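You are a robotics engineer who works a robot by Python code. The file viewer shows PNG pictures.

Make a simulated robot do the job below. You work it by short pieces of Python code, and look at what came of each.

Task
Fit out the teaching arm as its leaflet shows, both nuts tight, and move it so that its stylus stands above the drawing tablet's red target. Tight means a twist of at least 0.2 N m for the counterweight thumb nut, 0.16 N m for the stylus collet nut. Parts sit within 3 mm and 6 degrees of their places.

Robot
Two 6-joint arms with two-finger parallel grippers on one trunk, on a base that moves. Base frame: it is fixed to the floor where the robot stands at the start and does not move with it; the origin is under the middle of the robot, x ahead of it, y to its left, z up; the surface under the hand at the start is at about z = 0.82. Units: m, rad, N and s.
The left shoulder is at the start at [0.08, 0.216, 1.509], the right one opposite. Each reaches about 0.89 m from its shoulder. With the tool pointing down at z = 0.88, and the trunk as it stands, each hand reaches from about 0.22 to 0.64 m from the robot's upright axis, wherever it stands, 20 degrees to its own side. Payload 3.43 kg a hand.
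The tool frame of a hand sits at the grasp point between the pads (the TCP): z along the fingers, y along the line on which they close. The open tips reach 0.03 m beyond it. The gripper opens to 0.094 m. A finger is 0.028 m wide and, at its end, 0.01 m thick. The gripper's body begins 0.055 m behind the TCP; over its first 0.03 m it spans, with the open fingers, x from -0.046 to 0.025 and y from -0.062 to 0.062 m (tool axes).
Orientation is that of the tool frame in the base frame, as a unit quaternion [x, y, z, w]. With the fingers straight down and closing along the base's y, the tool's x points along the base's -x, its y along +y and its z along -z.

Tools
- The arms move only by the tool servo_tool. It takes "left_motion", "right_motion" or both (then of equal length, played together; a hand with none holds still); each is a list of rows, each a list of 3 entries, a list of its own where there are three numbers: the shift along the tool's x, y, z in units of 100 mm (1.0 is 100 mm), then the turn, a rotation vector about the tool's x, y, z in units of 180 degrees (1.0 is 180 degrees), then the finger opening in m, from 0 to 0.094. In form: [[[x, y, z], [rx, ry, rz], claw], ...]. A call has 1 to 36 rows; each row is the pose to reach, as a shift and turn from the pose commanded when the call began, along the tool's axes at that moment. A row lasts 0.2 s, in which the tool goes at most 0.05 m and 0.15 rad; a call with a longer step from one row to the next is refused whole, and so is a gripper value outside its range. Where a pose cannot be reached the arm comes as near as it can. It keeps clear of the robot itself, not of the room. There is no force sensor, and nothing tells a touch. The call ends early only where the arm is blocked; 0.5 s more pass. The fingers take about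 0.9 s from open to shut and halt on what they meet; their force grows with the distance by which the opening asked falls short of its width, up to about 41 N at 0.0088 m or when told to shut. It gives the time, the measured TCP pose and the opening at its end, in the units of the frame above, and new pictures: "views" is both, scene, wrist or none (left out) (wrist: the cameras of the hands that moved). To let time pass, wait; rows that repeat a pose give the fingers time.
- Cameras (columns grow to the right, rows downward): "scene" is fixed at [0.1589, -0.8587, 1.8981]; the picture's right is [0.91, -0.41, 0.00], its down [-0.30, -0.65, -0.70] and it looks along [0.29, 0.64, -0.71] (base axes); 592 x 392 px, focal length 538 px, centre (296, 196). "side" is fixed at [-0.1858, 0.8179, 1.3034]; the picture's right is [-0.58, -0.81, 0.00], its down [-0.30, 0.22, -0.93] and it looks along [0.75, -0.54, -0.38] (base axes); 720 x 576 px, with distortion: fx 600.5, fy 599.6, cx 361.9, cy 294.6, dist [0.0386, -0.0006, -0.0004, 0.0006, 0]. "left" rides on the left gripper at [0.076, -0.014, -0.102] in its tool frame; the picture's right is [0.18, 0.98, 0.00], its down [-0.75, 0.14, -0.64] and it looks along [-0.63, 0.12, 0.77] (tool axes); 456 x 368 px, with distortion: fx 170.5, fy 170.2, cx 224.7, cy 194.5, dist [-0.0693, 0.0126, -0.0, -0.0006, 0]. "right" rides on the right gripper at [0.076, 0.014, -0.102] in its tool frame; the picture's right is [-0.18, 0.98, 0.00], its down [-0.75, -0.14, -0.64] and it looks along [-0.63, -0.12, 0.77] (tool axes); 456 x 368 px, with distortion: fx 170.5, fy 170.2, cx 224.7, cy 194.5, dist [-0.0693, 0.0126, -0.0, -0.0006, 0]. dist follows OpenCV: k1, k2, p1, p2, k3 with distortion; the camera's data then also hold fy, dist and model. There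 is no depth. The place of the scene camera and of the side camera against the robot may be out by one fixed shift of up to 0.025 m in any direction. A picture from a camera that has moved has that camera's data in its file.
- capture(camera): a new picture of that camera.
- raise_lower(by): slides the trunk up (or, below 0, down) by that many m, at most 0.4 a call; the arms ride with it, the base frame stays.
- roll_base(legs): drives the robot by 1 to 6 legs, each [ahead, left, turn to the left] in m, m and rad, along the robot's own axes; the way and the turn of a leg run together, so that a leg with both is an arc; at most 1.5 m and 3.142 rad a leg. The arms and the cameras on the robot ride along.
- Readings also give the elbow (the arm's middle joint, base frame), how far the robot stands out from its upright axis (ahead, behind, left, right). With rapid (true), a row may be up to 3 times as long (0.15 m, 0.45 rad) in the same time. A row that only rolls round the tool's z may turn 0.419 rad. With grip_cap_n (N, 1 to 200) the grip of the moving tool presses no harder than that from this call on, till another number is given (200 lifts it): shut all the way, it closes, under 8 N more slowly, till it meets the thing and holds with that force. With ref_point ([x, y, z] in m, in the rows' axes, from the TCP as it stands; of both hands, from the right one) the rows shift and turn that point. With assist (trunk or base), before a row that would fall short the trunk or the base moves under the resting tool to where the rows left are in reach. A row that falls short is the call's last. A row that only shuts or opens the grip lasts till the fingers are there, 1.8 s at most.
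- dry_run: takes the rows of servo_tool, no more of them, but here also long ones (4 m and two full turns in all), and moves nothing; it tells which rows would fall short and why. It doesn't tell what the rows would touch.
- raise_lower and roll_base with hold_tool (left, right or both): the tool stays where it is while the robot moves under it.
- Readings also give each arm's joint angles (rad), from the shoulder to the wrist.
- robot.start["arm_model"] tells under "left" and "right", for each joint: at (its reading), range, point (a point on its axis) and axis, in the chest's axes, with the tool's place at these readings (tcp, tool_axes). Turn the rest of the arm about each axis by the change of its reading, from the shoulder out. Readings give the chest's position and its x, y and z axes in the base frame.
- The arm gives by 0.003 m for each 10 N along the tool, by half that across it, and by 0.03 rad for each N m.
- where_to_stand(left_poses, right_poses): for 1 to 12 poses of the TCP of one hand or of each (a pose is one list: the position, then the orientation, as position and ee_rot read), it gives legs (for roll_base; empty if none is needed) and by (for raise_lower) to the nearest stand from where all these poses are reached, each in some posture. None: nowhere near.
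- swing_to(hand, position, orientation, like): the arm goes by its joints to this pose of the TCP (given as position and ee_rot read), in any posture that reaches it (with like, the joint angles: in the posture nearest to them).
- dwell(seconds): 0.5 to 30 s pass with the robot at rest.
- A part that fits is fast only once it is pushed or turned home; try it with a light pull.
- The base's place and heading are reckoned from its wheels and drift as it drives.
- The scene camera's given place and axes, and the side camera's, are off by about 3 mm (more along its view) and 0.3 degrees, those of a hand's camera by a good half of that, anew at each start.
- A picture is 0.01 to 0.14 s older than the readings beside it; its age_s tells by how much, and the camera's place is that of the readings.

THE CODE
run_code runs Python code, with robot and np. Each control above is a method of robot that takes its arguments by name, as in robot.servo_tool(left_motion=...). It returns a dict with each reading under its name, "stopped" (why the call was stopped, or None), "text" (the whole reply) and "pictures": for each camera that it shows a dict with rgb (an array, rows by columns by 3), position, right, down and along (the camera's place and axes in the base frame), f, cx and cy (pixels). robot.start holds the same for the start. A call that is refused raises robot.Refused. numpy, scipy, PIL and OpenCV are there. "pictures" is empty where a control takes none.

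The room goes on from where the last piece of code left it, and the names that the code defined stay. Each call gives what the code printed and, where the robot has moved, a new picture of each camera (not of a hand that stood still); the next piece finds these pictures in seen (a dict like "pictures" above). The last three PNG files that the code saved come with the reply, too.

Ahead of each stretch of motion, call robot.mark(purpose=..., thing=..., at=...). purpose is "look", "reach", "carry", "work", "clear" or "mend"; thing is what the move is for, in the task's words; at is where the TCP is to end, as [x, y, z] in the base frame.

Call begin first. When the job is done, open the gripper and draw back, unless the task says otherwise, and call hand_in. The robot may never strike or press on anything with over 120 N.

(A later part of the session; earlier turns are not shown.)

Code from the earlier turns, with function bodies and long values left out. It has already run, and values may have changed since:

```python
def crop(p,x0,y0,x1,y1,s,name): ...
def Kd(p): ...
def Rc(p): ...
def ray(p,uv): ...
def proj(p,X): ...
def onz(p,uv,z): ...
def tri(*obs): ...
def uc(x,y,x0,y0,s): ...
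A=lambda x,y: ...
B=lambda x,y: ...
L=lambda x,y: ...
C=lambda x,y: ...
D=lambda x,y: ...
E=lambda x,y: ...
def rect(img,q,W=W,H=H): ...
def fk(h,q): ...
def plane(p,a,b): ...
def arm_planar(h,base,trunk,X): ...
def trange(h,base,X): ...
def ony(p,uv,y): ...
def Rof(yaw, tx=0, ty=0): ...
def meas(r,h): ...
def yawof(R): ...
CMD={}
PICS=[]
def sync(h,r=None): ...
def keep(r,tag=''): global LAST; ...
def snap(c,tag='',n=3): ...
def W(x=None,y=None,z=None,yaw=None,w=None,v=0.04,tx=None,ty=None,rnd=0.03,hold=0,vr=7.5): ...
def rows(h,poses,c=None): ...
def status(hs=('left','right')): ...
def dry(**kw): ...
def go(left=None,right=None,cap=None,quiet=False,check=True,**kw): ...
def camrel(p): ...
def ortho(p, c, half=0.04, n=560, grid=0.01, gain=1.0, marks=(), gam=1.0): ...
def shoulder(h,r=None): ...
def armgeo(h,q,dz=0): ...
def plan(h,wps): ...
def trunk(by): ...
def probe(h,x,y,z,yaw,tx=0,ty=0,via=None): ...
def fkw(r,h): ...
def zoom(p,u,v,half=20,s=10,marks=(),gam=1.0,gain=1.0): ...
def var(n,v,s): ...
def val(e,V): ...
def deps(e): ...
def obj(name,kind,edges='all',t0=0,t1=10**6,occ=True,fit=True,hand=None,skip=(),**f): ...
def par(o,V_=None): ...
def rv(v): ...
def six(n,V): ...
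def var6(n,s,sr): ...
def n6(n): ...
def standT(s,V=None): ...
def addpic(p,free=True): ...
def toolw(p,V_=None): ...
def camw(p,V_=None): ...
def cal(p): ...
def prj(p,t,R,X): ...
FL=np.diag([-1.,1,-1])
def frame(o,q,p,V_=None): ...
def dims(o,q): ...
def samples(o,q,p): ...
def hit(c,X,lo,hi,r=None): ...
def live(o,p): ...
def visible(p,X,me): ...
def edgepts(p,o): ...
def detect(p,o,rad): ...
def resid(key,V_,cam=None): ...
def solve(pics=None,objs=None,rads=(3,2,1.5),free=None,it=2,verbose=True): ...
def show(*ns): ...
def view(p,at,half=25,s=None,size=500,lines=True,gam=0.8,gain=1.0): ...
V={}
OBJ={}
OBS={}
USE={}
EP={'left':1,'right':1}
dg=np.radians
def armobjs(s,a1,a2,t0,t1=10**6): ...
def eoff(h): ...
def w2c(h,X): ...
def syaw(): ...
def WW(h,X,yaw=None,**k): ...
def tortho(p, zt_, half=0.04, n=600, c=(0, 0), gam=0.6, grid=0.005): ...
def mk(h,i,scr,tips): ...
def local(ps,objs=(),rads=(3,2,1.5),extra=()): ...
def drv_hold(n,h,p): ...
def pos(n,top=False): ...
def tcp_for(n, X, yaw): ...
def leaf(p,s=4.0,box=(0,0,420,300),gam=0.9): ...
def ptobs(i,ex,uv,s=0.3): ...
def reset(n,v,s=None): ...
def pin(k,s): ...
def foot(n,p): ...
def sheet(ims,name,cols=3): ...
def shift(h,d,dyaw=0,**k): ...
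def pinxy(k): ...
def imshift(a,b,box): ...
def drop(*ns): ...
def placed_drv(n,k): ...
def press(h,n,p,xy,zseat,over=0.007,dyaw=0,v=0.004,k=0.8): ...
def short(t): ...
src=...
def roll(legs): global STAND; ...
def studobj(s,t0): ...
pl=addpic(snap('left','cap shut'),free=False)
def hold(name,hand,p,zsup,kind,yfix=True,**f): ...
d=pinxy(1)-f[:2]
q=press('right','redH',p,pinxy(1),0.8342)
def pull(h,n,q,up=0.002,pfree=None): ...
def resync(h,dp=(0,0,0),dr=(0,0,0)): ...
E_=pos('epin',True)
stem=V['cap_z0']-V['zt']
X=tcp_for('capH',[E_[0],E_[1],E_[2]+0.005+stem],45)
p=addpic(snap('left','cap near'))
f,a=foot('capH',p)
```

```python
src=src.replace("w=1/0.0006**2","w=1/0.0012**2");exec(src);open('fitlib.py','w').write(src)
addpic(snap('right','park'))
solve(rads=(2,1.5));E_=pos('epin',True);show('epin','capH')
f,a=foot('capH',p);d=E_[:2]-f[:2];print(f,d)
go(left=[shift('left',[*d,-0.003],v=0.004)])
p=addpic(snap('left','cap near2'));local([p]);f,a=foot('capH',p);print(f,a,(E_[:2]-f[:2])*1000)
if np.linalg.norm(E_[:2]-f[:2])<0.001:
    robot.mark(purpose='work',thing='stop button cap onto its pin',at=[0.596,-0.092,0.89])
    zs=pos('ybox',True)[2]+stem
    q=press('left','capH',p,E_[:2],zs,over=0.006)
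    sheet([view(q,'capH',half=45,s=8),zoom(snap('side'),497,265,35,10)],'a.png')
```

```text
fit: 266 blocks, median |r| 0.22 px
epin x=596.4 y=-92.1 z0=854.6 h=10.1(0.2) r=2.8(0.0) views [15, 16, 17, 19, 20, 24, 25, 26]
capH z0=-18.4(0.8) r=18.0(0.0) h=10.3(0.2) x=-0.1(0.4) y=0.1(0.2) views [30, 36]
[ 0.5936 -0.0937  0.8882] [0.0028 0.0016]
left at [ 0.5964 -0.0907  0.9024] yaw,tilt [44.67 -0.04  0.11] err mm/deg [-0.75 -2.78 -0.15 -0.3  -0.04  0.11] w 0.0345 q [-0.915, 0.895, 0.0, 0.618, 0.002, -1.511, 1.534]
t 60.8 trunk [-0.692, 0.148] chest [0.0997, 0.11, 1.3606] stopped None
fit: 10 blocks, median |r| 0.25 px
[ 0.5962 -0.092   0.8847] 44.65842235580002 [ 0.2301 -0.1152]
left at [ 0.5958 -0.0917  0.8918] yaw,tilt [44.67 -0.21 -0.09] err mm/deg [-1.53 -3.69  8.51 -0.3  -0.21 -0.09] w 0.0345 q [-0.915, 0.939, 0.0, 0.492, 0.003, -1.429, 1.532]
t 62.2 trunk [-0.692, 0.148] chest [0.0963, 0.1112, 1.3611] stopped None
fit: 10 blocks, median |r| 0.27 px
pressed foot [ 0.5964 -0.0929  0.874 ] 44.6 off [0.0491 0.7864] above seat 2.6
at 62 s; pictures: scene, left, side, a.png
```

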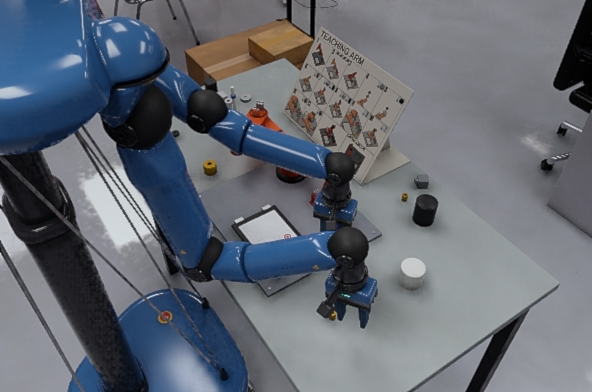

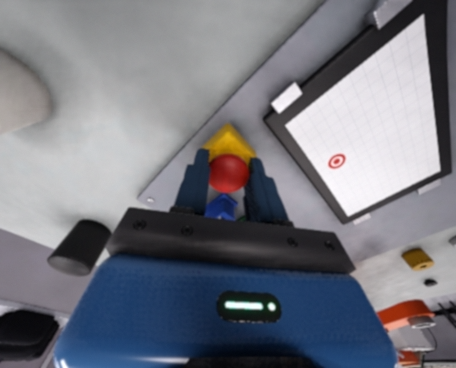

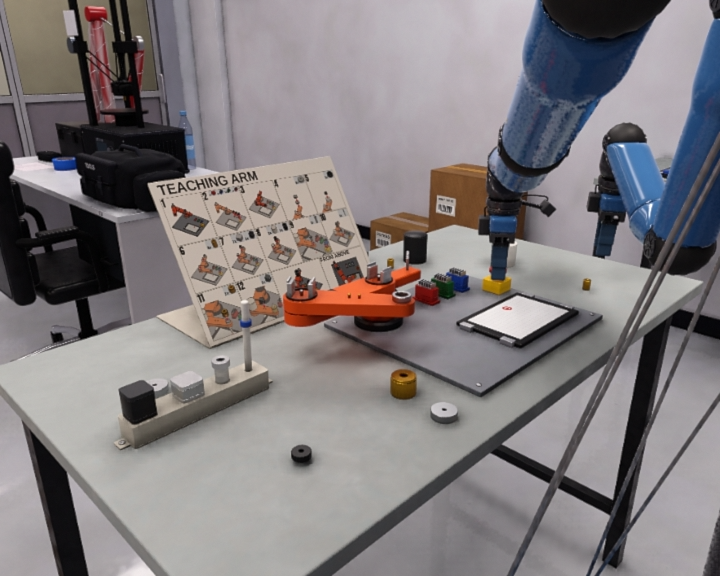

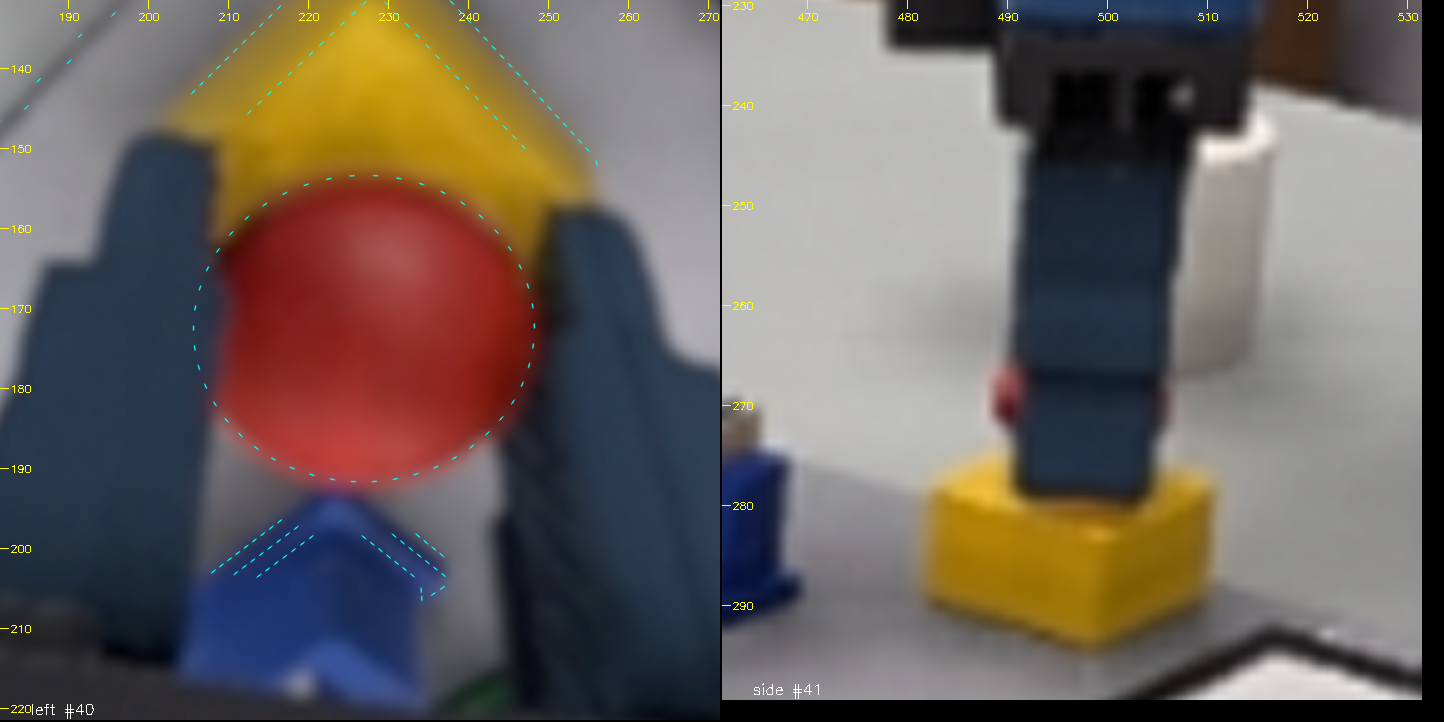

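```python
r=pull('left','capH',q,pfree=p);print('in hand',imshift(q,r,(210,156,245,190)),imshift(p,r,(210,156,245,190)),'paper',imshift(q,r,(270,80,400,200)))
```

```text
fit: 10 blocks, median |r| 0.28 px
rise under pull mm 0.21
in hand (array([-0.04, -0.  ]), 0.996) (array([ 0.16, -0.54]), 0.968) paper (array([-0.2, -0.2]), 0.999)
at 63 s; pictures: scene, side
```

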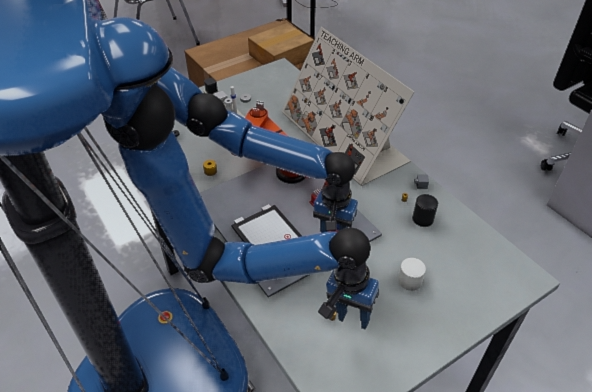

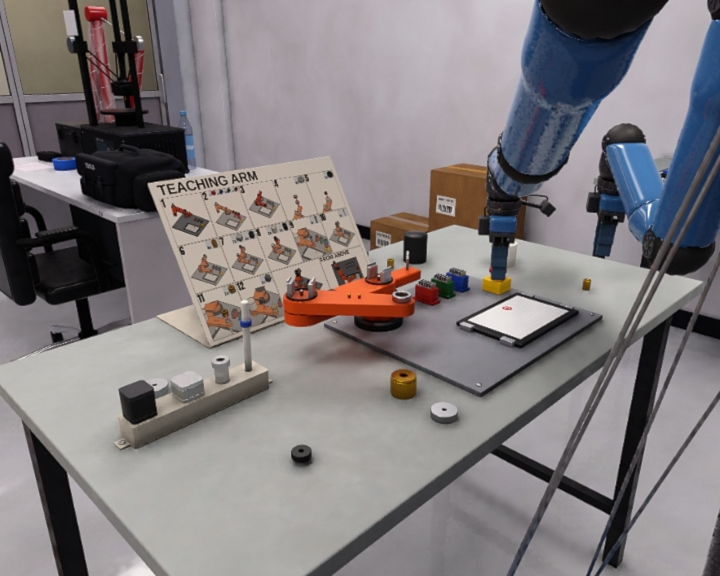

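```python
drop('capH');obj('capP','ell',t0=len(PICS),x=(0.5964,0.001),y=(-0.0925,0.001),z0=(0.874,0.002),r='cap_r',h='cap_h')
robot.mark(purpose='clear',thing='stop button cap',at=[0.596,-0.092,1.04])
go(left=[W(w=0.064,z=CMD['left'][2]-0.002)],quiet=True)
resync('left',(-0.0012,-0.0032,0),(-0.25,-0.08,-0.03))
trunk(0.148)
Rg=pos('ring');print(Rg,np.degrees([V['a1'],V['a2']]))
robot.mark(purpose='reach',thing='tip of the teaching arm',at=[Rg[0],Rg[1],0.948])
go(left=[WW('left',[Rg[0]+0.005,Rg[1]-0.03,1.025],48,rnd=0.02),WW('left',[Rg[0],Rg[1],1.0],48,v=0.02)])
p=addpic(snap('left','tip hover'));local([p])
ps=addpic(snap('side','after2'))
sheet([view(p,(228,150),half=150,s=4),view(ps,(420,290),half=100,s=4,lines=False)],'a.png')
```

```text
left at [ 0.5977 -0.0886  1.0382] yaw,tilt [44.77 -0.19  0.17] err mm/deg [ 1.57  2.61 -1.66  0.05 -0.11  0.2 ] w 0.0646 q [-0.913, 0.916, 0.0, 0.538, 0.003, -1.454, 1.531]
right at [ 0.519  -0.3297  1.0673] yaw,tilt [39.92 -3.97 -4.85] err mm/deg [-1.    0.3  -0.7  -0.08 -0.12  0.07] w 0.0405 q [0.822, 0.093, 0.0, 1.983, -0.003, -1.963, -1.361]
t 66.3 trunk [-0.84, 0.0] chest [0.1007, 0.1098, 1.5075] stopped None
[0.479  0.2644 0.9334] [ 99.0752 227.9907]
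left at [0.4799 0.2662 1.0004] yaw,tilt [48.16  0.05 -0.1 ] err mm/deg [ 1.07  1.    0.34  0.14  0.05 -0.1 ] w 0.0646 q [-0.363, -0.024, 0.0, 1.901, 0.0, -1.874, 1.042]
t 69.2 trunk [-0.84, 0.0] chest [0.1005, 0.1102, 1.5076] stopped None
fit: 9 blocks, median |r| 0.44 px
at 69 s; pictures: scene, right, left, side, a.png
```

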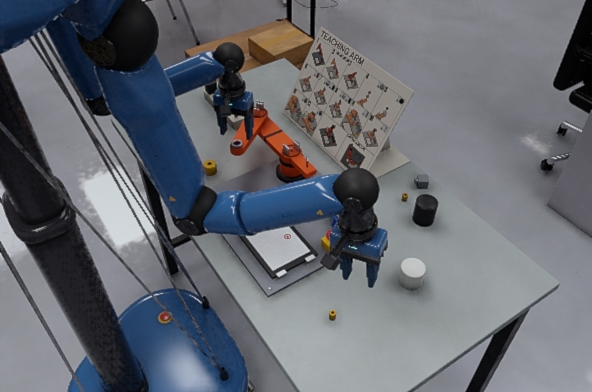

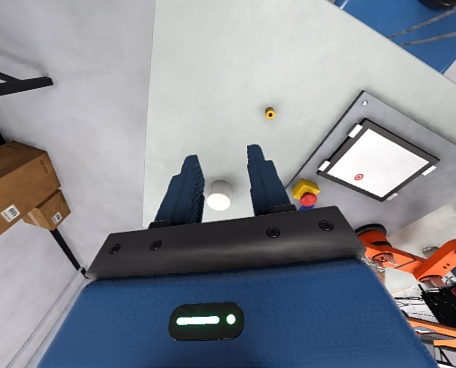

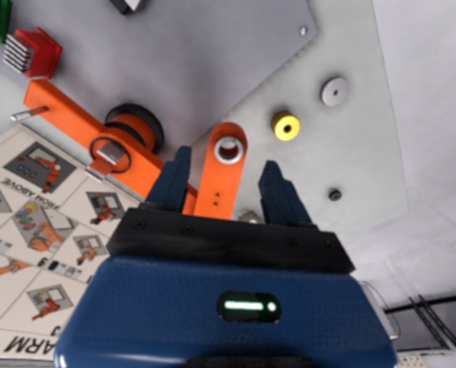

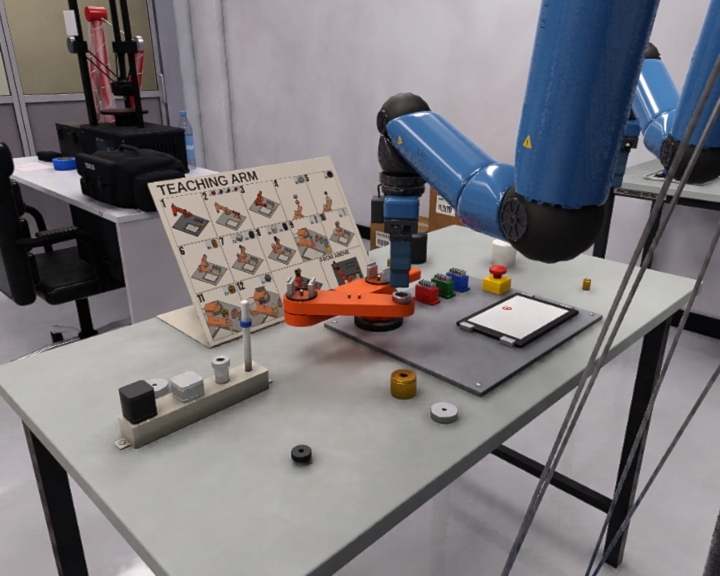

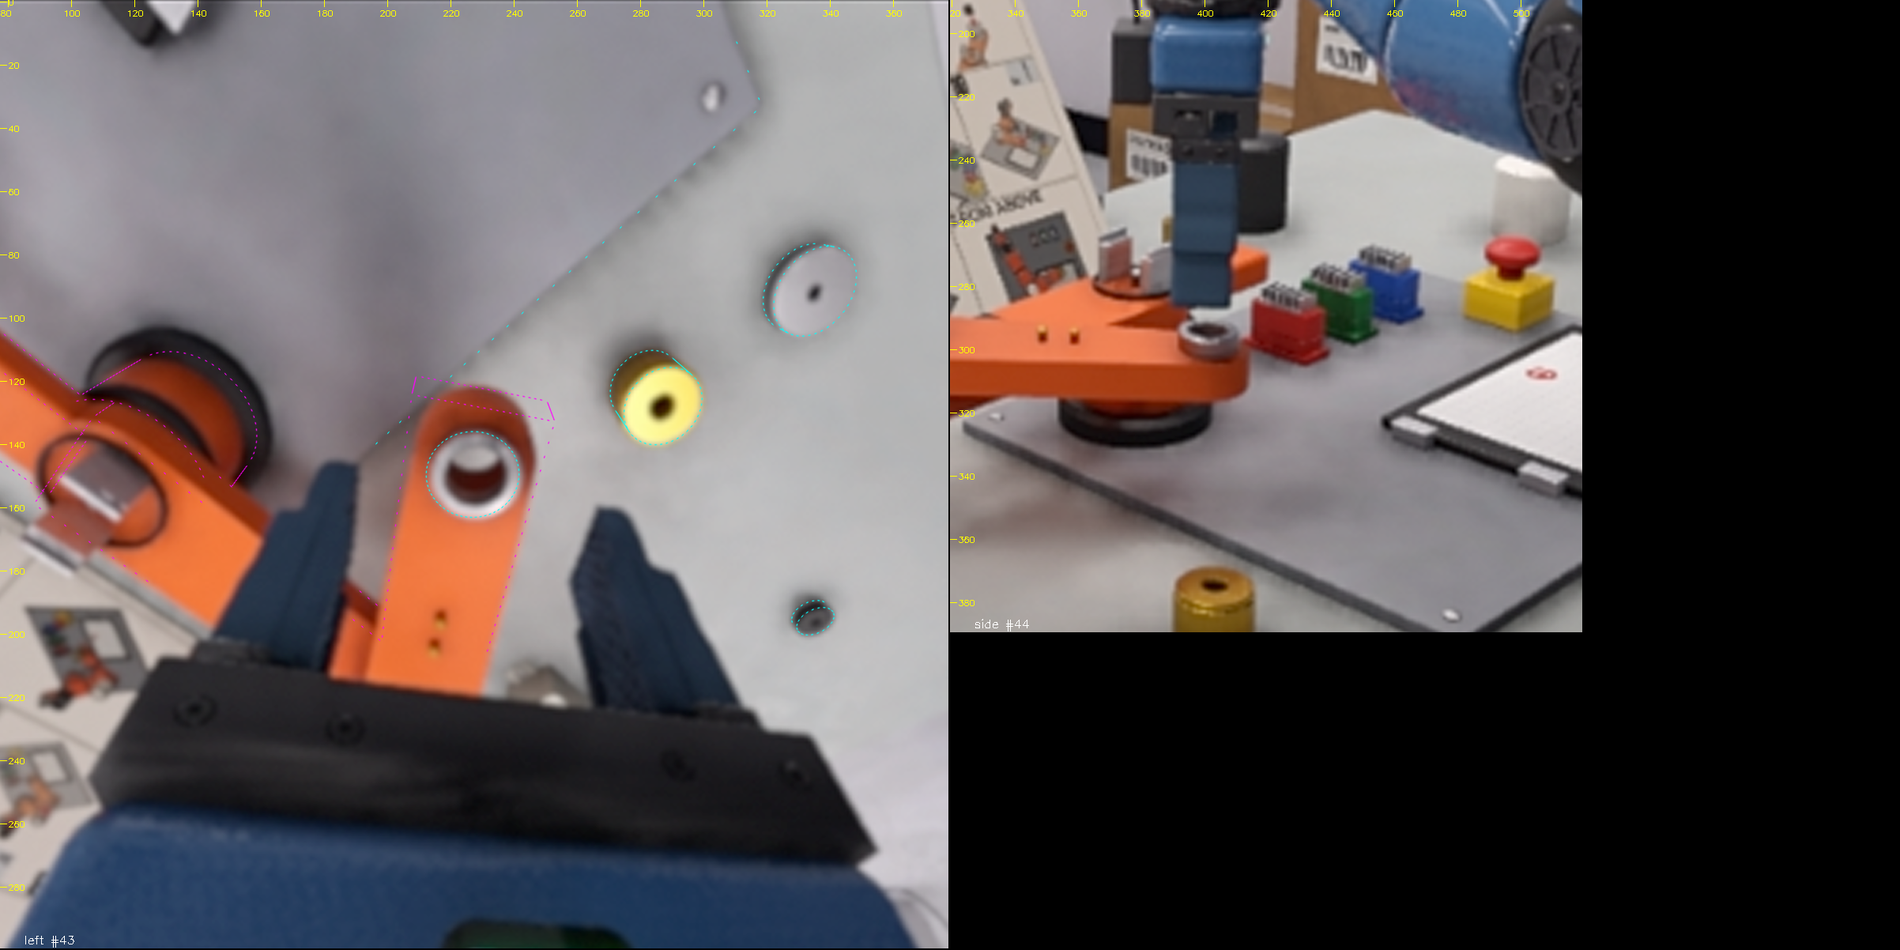

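```python
USE.pop(ps['id'])
for k in [k for k in OBS if k[0]==ps['id']]:del OBS[k]
obj('flange','cyl',edges='tb',x='sx',y='sy',z0='zt+hp',h=(0.010,0.002),r=(0.043,0.003))
obj('col','cyl',fit=False,x='sx',y='sy',z0='zt+hp+0.01',h=0.055,r=0.033)
var('jr',0.027,0.002);var('cpd',0.075,0.005);var('cps',0.008,0.001);var('cph',0.006,0.001);var('tipr',0.02,0.002)
def exy(s): return '(sx+L1*cos(a1%s))'%s,'(sy+L1*sin(a1%s))'%s
def along2(s,d): e=exy(s);return e[0]+'+(%s)*cos(a2%s)'%(d,s),e[1]+'+(%s)*sin(a2%s)'%(d,s)
def armmore(s,t0,t1=10**6):
    k=dict(t0=t0,t1=t1);e=exy(s)
    obj('sring'+s,'cyl',edges='t',occ=False,x='sx',y='sy',z0='z1',h=0.0005,r='jr',**k)
    obj('ering'+s,'cyl',edges='t',occ=False,x=e[0],y=e[1],z0='z2',h=0.0005,r='jr',**k)
armmore('',0)
sheet([ortho(cal(PICS[43]),(0.615,0.19,V['z1']),0.07,600),ortho(cal(PICS[43]),(0.51,0.30,V['z2']),0.07,600),ortho(cal(PICS[2]),(0.587,0.385,V['z2']),0.07,600),
ortho(cal(PICS[0]),(0.615,0.19,V['z1']),0.07,600),ortho(cal(PICS[0]),(0.51,0.30,V['z2']),0.07,600),ortho(cal(PICS[0]),(0.587,0.385,V['z2']),0.07,600)],'a.png')
sheet([view(1,(345,295),half=75,s=12)[450:1450]],'b.png')
```

```text
at 69 s; pictures: a.png, b.png
```

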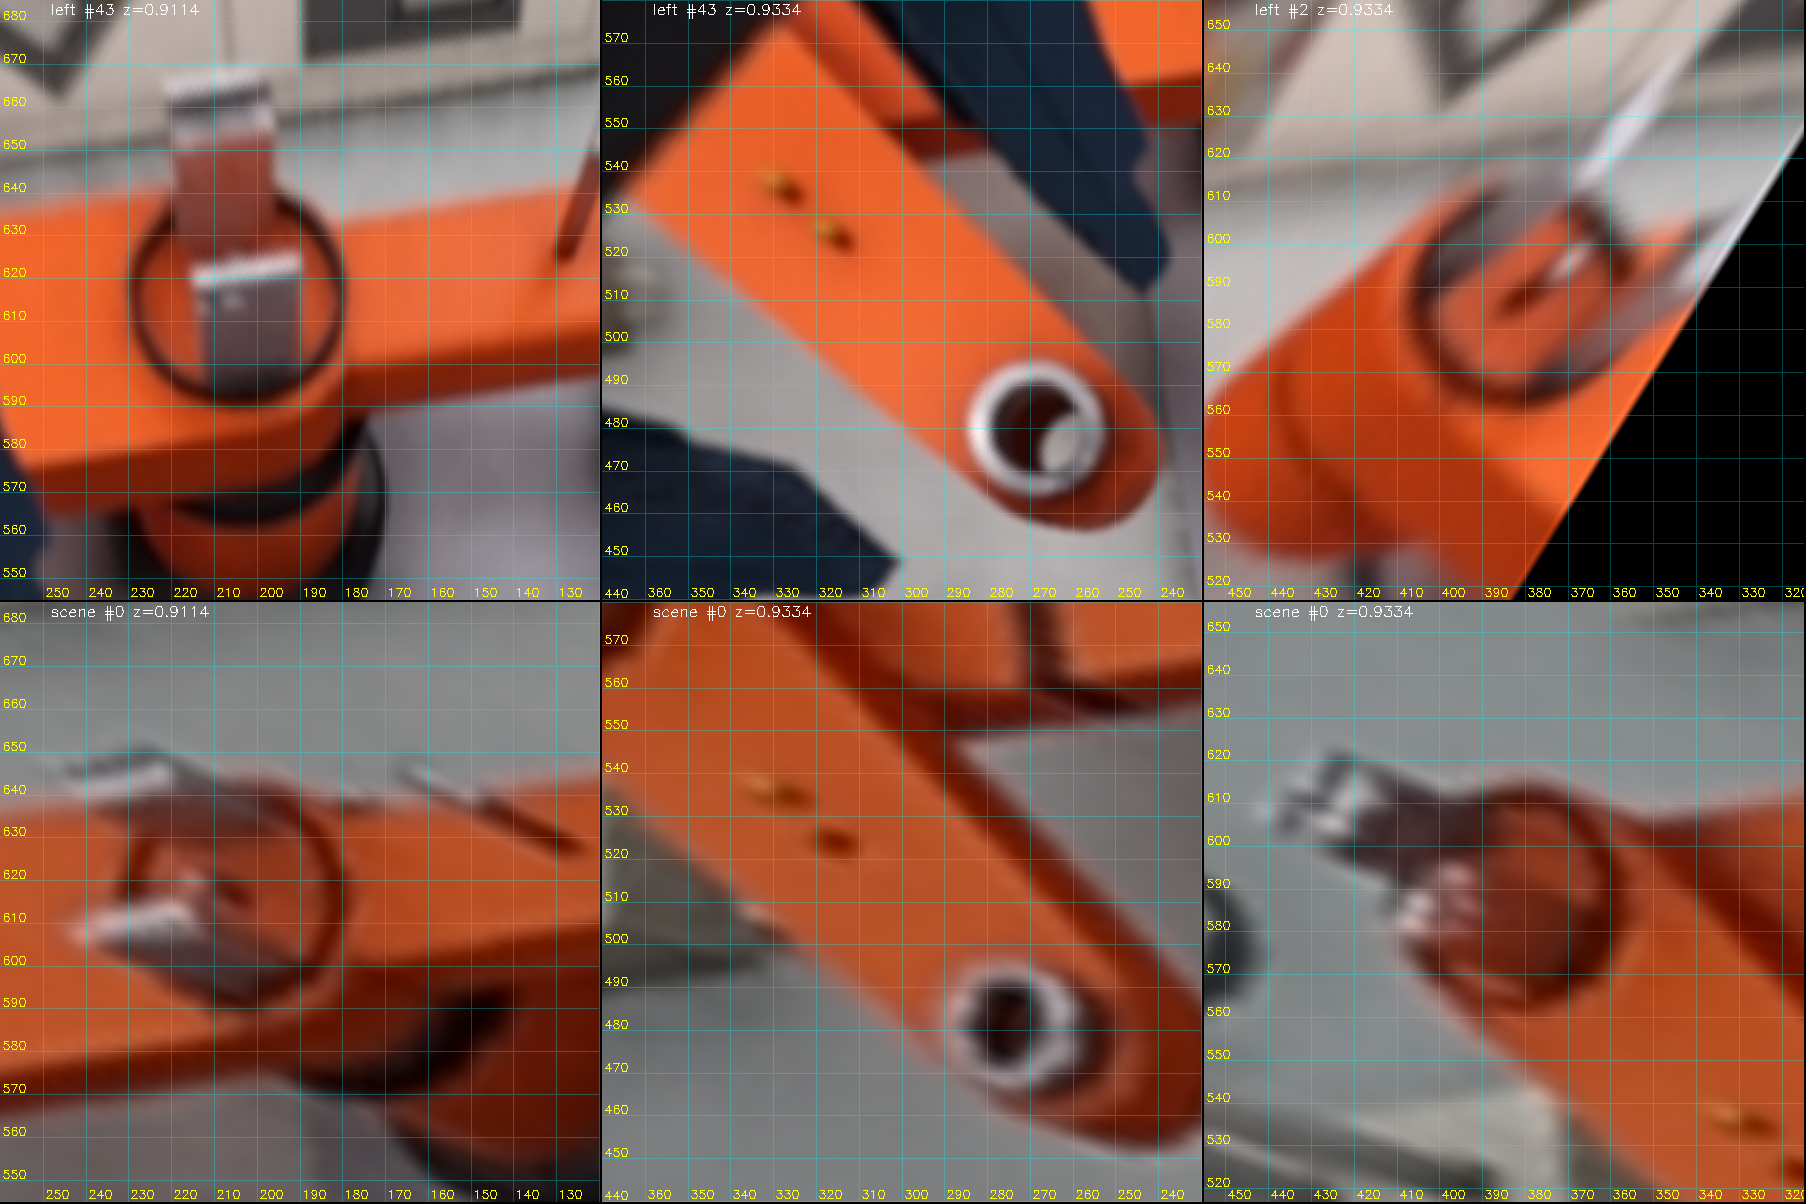

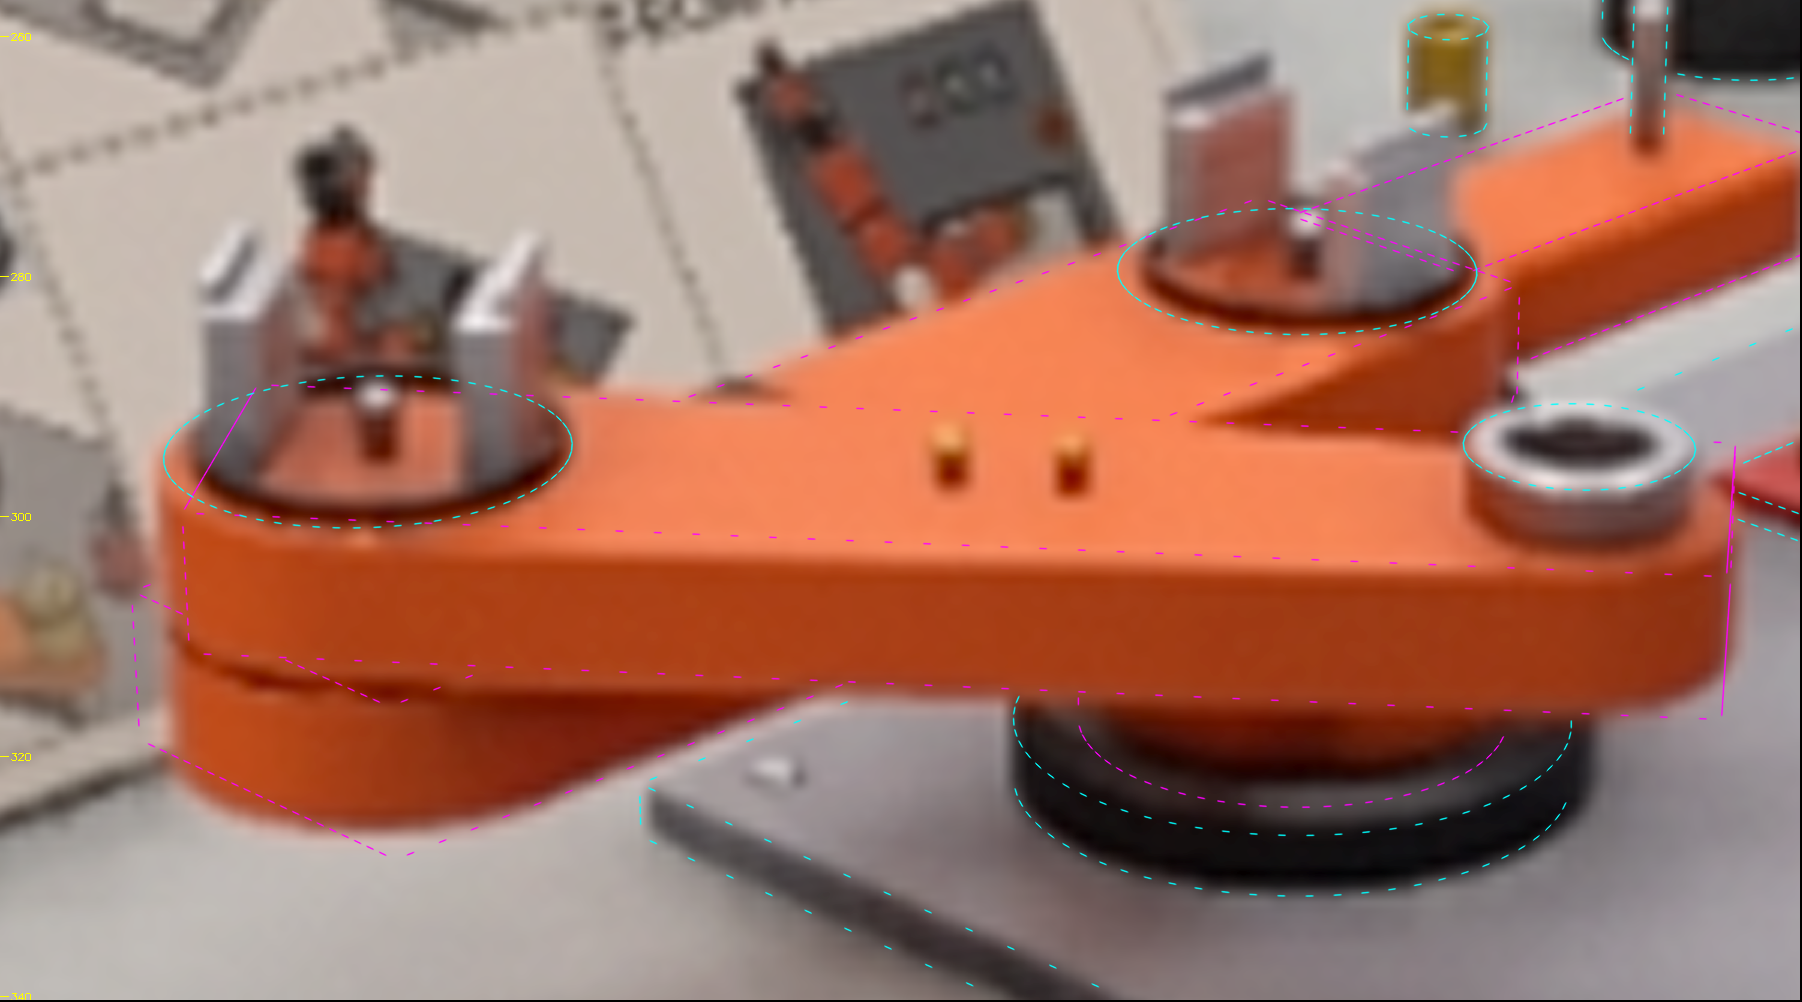

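```python
reset('sx',0.6157,0.001);reset('sy',0.2045,0.001);reset('L1',0.18,0.0005);reset('L2',0.16,0.0005);reset('jr',0.0253,0.0003);V['a1']=dg(99);V['a2']=dg(227.3);V['flange_r']=0.044;V['z1']=0.9105;V['z2']=0.9325
for n in('sring','ering'):OBJ[n]['skip']={9,11,13,14,21,23,28,30,36,38,39,40,42,10,12}
var('shh',0.009,0.002)
e=exy('')
ptobs(1,(e[0],e[1],'z2+shh'),np.array([301.0,290.0]),0.5);ptobs(1,(e[0],e[1],'z2'),np.array([301.1,294.6]),0.5)
ptobs(1,('sx','sy','z1+shh'),np.array([378.2,275.1]),0.5)
reset('cpd',0.080,0.004)
ptobs(1,along2('','cpd-cps')+('z2+cph',),np.array([348.7,293.7]),0.4);ptobs(1,along2('','cpd+cps')+('z2+cph',),np.array([358.8,294.3]),0.4)
ptobs(43,along2('','cpd-cps')+('z2+cph',),np.array([214.6,205.3]),0.4);ptobs(43,along2('','cpd+cps')+('z2+cph',),np.array([216.8,196.2]),0.4)
solve(rads=(1.5,1.2,1.2));show('sx','sy','L1','L2','z1','z2','shh','ring','flange','cpd','cps','cph','target','Ls','zt','Hleft');print(np.degrees([V['a1'],V['a2']]))
def ik2(X):
    d=np.array(X[:2])-[V['sx'],V['sy']];r=np.linalg.norm(d);L1,L2=V['L1'],V['L2']
    rel=np.arccos((r*r-L1*L1-L2*L2)/(2*L1*L2));a1=np.arctan2(d[1],d[0])-np.arctan2(L2*np.sin(rel),L1+L2*np.cos(rel));a1%=2*np.pi
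    return a1,a1+rel
def fk2(a1,a2): 
    e=np.array([V['sx']+V['L1']*np.cos(a1),V['sy']+V['L1']*np.sin(a1)]);return e,e+V['L2']*np.array([np.cos(a2),np.sin(a2)])
af=ik2(pos('target'));print(np.degrees(af),fk2(*af))
sheet([view(43,(170,160),half=90,s=6),view(2,'ering',half=40,s=10)],'a.png')
```

```text
fit: 317 blocks, median |r| 0.21 px
sx 615.53(0.25)
sy 204.56(0.27)
L1 179.63(0.29)
L2 159.84(0.26)
z1 911.00(0.70)
z2 932.70(0.70)
shh 8.53(0.63)
ring x=478.0 y=265.2 z0=932.7(0.7) h=9.4(0.3) r=15.0(0.1) views [9, 0, 1, 43]
flange x=615.5(0.2) y=204.6(0.3) z0=828.2 h=11.8(0.2) r=45.1(0.2) views [9, 11, 0, 1, 13, 14, 43]
cpd 85.13(0.43)
cps 8.14(0.32)
cph 5.62(0.43)
target x=503.7(0.2) y=-19.9(0.3) z0=837.4(0.7) h=0.0 r=9.0(0.0) views [32, 33, 34, 35, 36, 39, 40, 42]
Ls 78.17(0.22)
zt 818.88(0.66)
Hleft [ 1.75 -2.67 -1.25] [-0.13  0.05  0.08] sd [0.2 0.1 0.7]
[ 99.0891 226.9196]
[204.1017 289.0267] (array([0.4516, 0.1312]), array([ 0.5037, -0.0199]))
at 69 s; pictures: a.png
```

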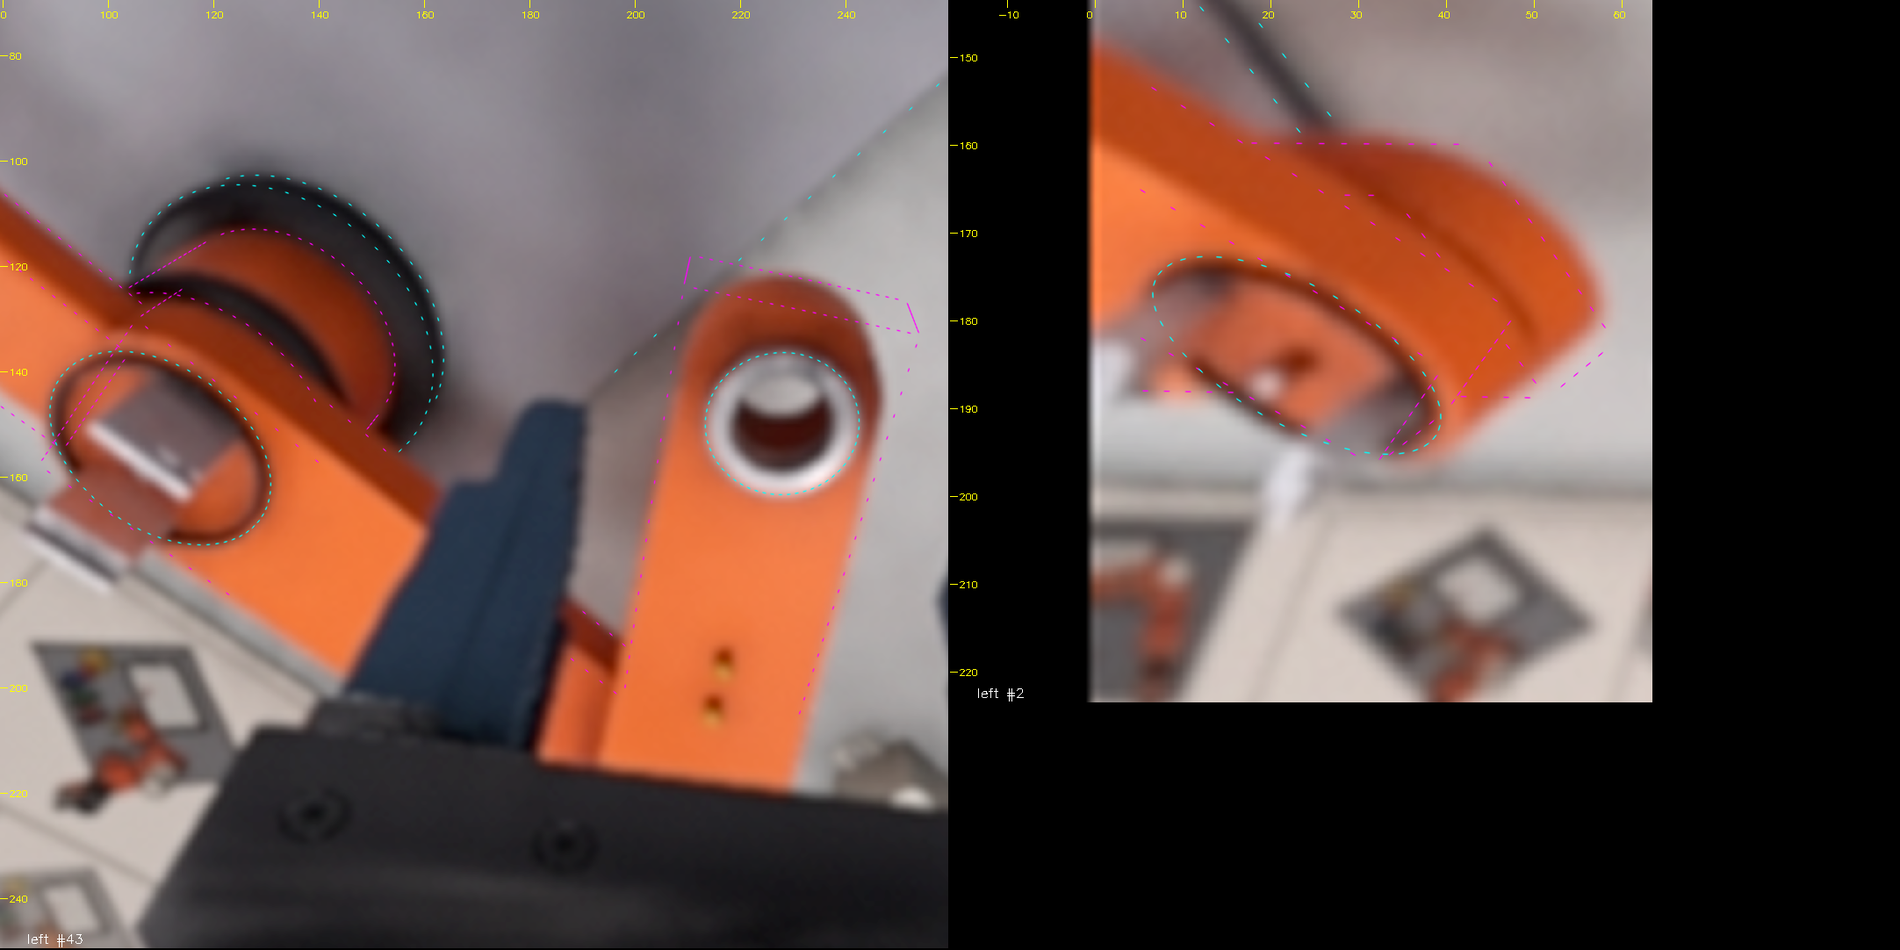

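```python
Rg=pos('ring');a0=np.array([V['a1'],V['a2']])
go(left=[WW('left',[Rg[0],Rg[1],0.947],np.degrees(a0[1])-180,w=0.056,v=0.015)],quiet=True)
go(left=[W(w=0)],cap=25)
pg=addpic(snap('left','tip shut'),free=False);local([pg]);t,R=toolw(pg);off=(R@FL).T@(pos('ring',True)-t);print('ring in hand',off)
wl=[]
for s in np.linspace(0,1,15)[1:]:
    a=a0+(np.array(af)-a0)*s;T_=fk2(*a)[1];yw=np.degrees(a[1])-180
    X=np.r_[T_,0.947];X[:2]-=(Rof(yw)@FL@off)[:2];wl.append(WW('left',X,yw,v=0.022,rnd=0.01))
robot.mark(purpose='work',thing='swing the teaching arm over the red target',at=list(X))
for n in('link1','tail','link2','ring','stud','sring','ering'):OBJ[n]['t1']=len(PICS)
go(left=wl)
armobjs('f',np.degrees(af[0]),np.degrees(af[1]),len(PICS));armmore('f',len(PICS));studobj('f',len(PICS))
reset('w2_',0.036,0);reset('w1_',0.056,0)
p=addpic(snap('left','swung'),free=False);solve(pics=[p['id']],free=lambda n:n in n6('p%d'%p['id'])+['a1f','a2f'])
show('ringf','target');print(np.degrees([V['a1f'],V['a2f']]),imshift(pg,p,(205,150,250,200)))
sheet([view(p,(228,150),half=150,s=4),view(snap('side'),(440,290),half=100,s=6)],'a.png')
```

```text
left at [0.4766 0.2657 0.9459] yaw,tilt [47.13  0.06  0.15] err mm/deg [ 0.    1.08 -0.49  0.16  0.06  0.15] w 0.0433 q [-0.367, -0.045, 0.0, 1.751, -0.002, -1.709, 1.028]
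t 72.5 trunk [-0.84, 0.0] chest [0.1007, 0.11, 1.5075] stopped None
fit: 9 blocks, median |r| 0.31 px
ring in hand [ 0.0002 -0.0001 -0.0039]
left at [ 0.5032 -0.0182  0.9452] yaw,tilt [109.28   0.45   0.24] err mm/deg [ 0.67  2.49 -1.19  0.2   0.45  0.24] w 0.0432 q [-0.942, 0.443, 0.0, 1.1, -0.005, -1.55, 2.69]
t 76.2 trunk [-0.84, 0.0] chest [0.1004, 0.1111, 1.5076] stopped None
fit: 13 blocks, median |r| 0.24 px
ringf x=502.4 y=-17.9 z0=932.7(0.7) h=9.4(0.3) r=15.0(0.1) views [46]
target x=503.7(0.2) y=-19.9(0.3) z0=837.4(0.7) h=0.0 r=9.0(0.0) views [33, 34, 35, 36, 39, 40, 42, 46]
[203.3688 288.8821] (array([0.05, 0.74]), 0.792)
at 76 s; pictures: scene, left, side, a.png
```

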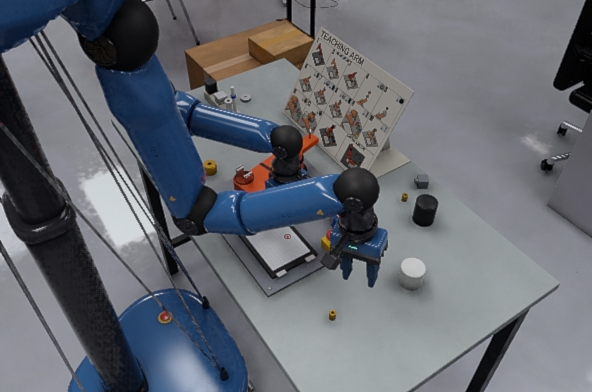

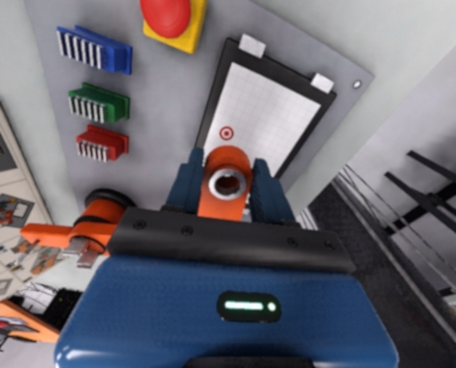

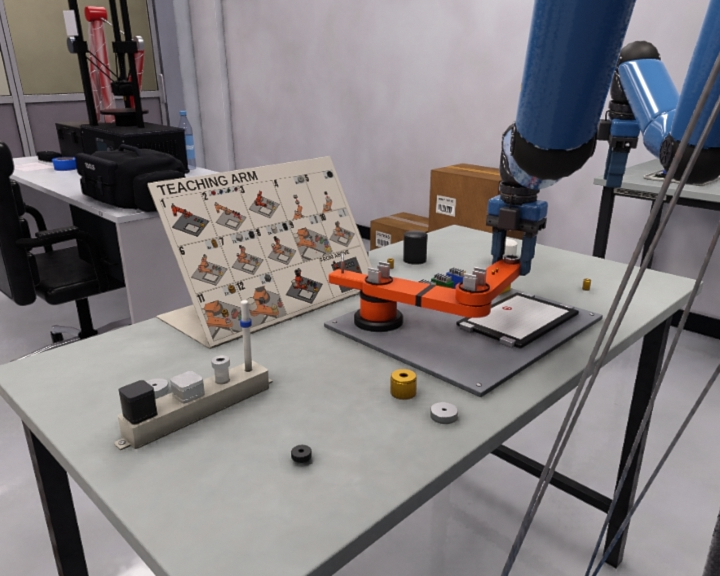

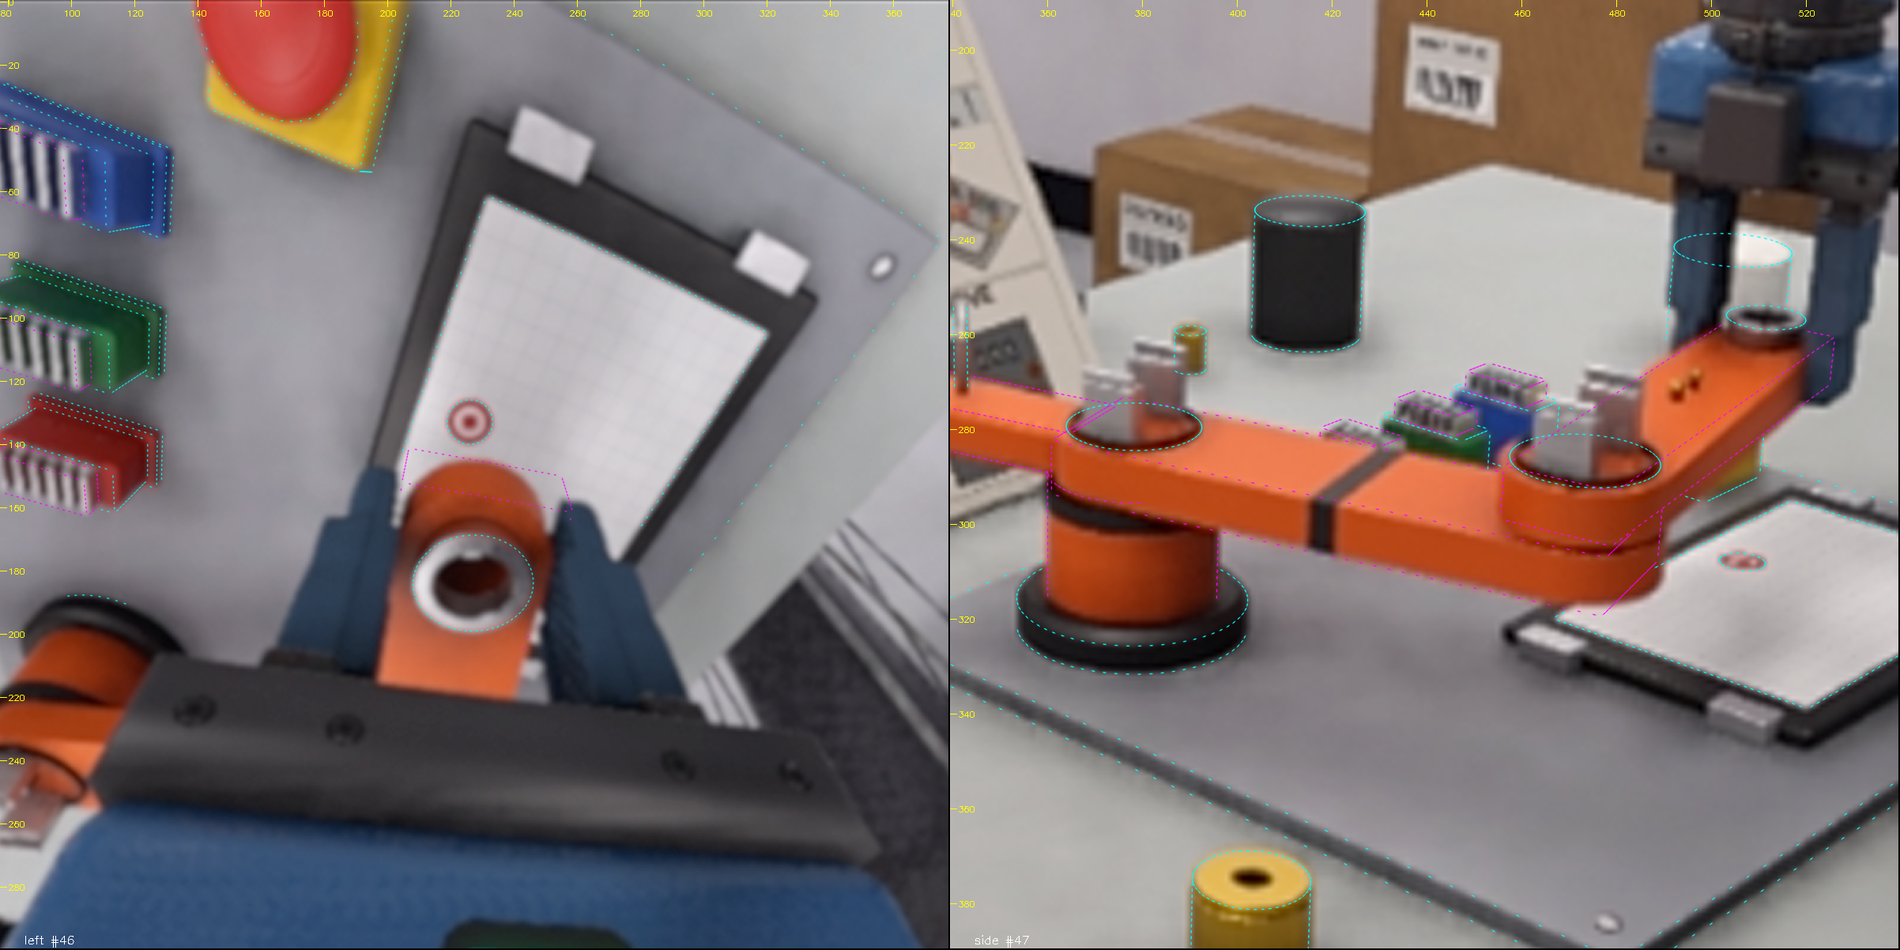

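```python
def newarm(s_old,s_new):
    t=len(PICS)
    for n in('link1','tail','link2','ring','stud','sring','ering'):OBJ[n+s_old]['t1']=min(t,OBJ[n+s_old]['t1'])
    armobjs(s_new,np.degrees(V['a1'+s_old]),np.degrees(V['a2'+s_old]),t);armmore(s_new,t);studobj(s_new,t)
d=pos('target')[:2]-pos('ringf')[:2]
go(left=[shift('left',[*(d*1.05),0],v=0.002)])
newarm('f','g')
p=addpic(snap('left','swung2'),free=False);solve(pics=[p['id']],free=lambda n:n in n6('p%d'%p['id'])+['a1g','a2g'])
show('ringg');print((pos('ringg')-pos('target'))[:2]*1000,np.degrees([V['a1g'],V['a2g']]))
ps=snap('side','armfinal');sheet([view(ps,(415,290),half=90,s=10,lines=False)[450:1350]],'a.png')
```

```text
left at [ 0.5035 -0.0197  0.9459] yaw,tilt [109.38   0.39   0.15] err mm/deg [-0.41  3.06 -0.49  0.3   0.39  0.15] w 0.0432 q [-0.942, 0.452, 0.0, 1.086, -0.005, -1.545, 2.693]
t 76.9 trunk [-0.84, 0.0] chest [0.1, 0.1113, 1.5077] stopped None
fit: 13 blocks, median |r| 0.24 px
ringg x=503.4 y=-19.8 z0=932.7(0.7) h=9.4(0.3) r=15.0(0.1) views [48]
[-0.2571  0.1219] [204.038  288.9601]
at 77 s; pictures: scene, side, a.png
```

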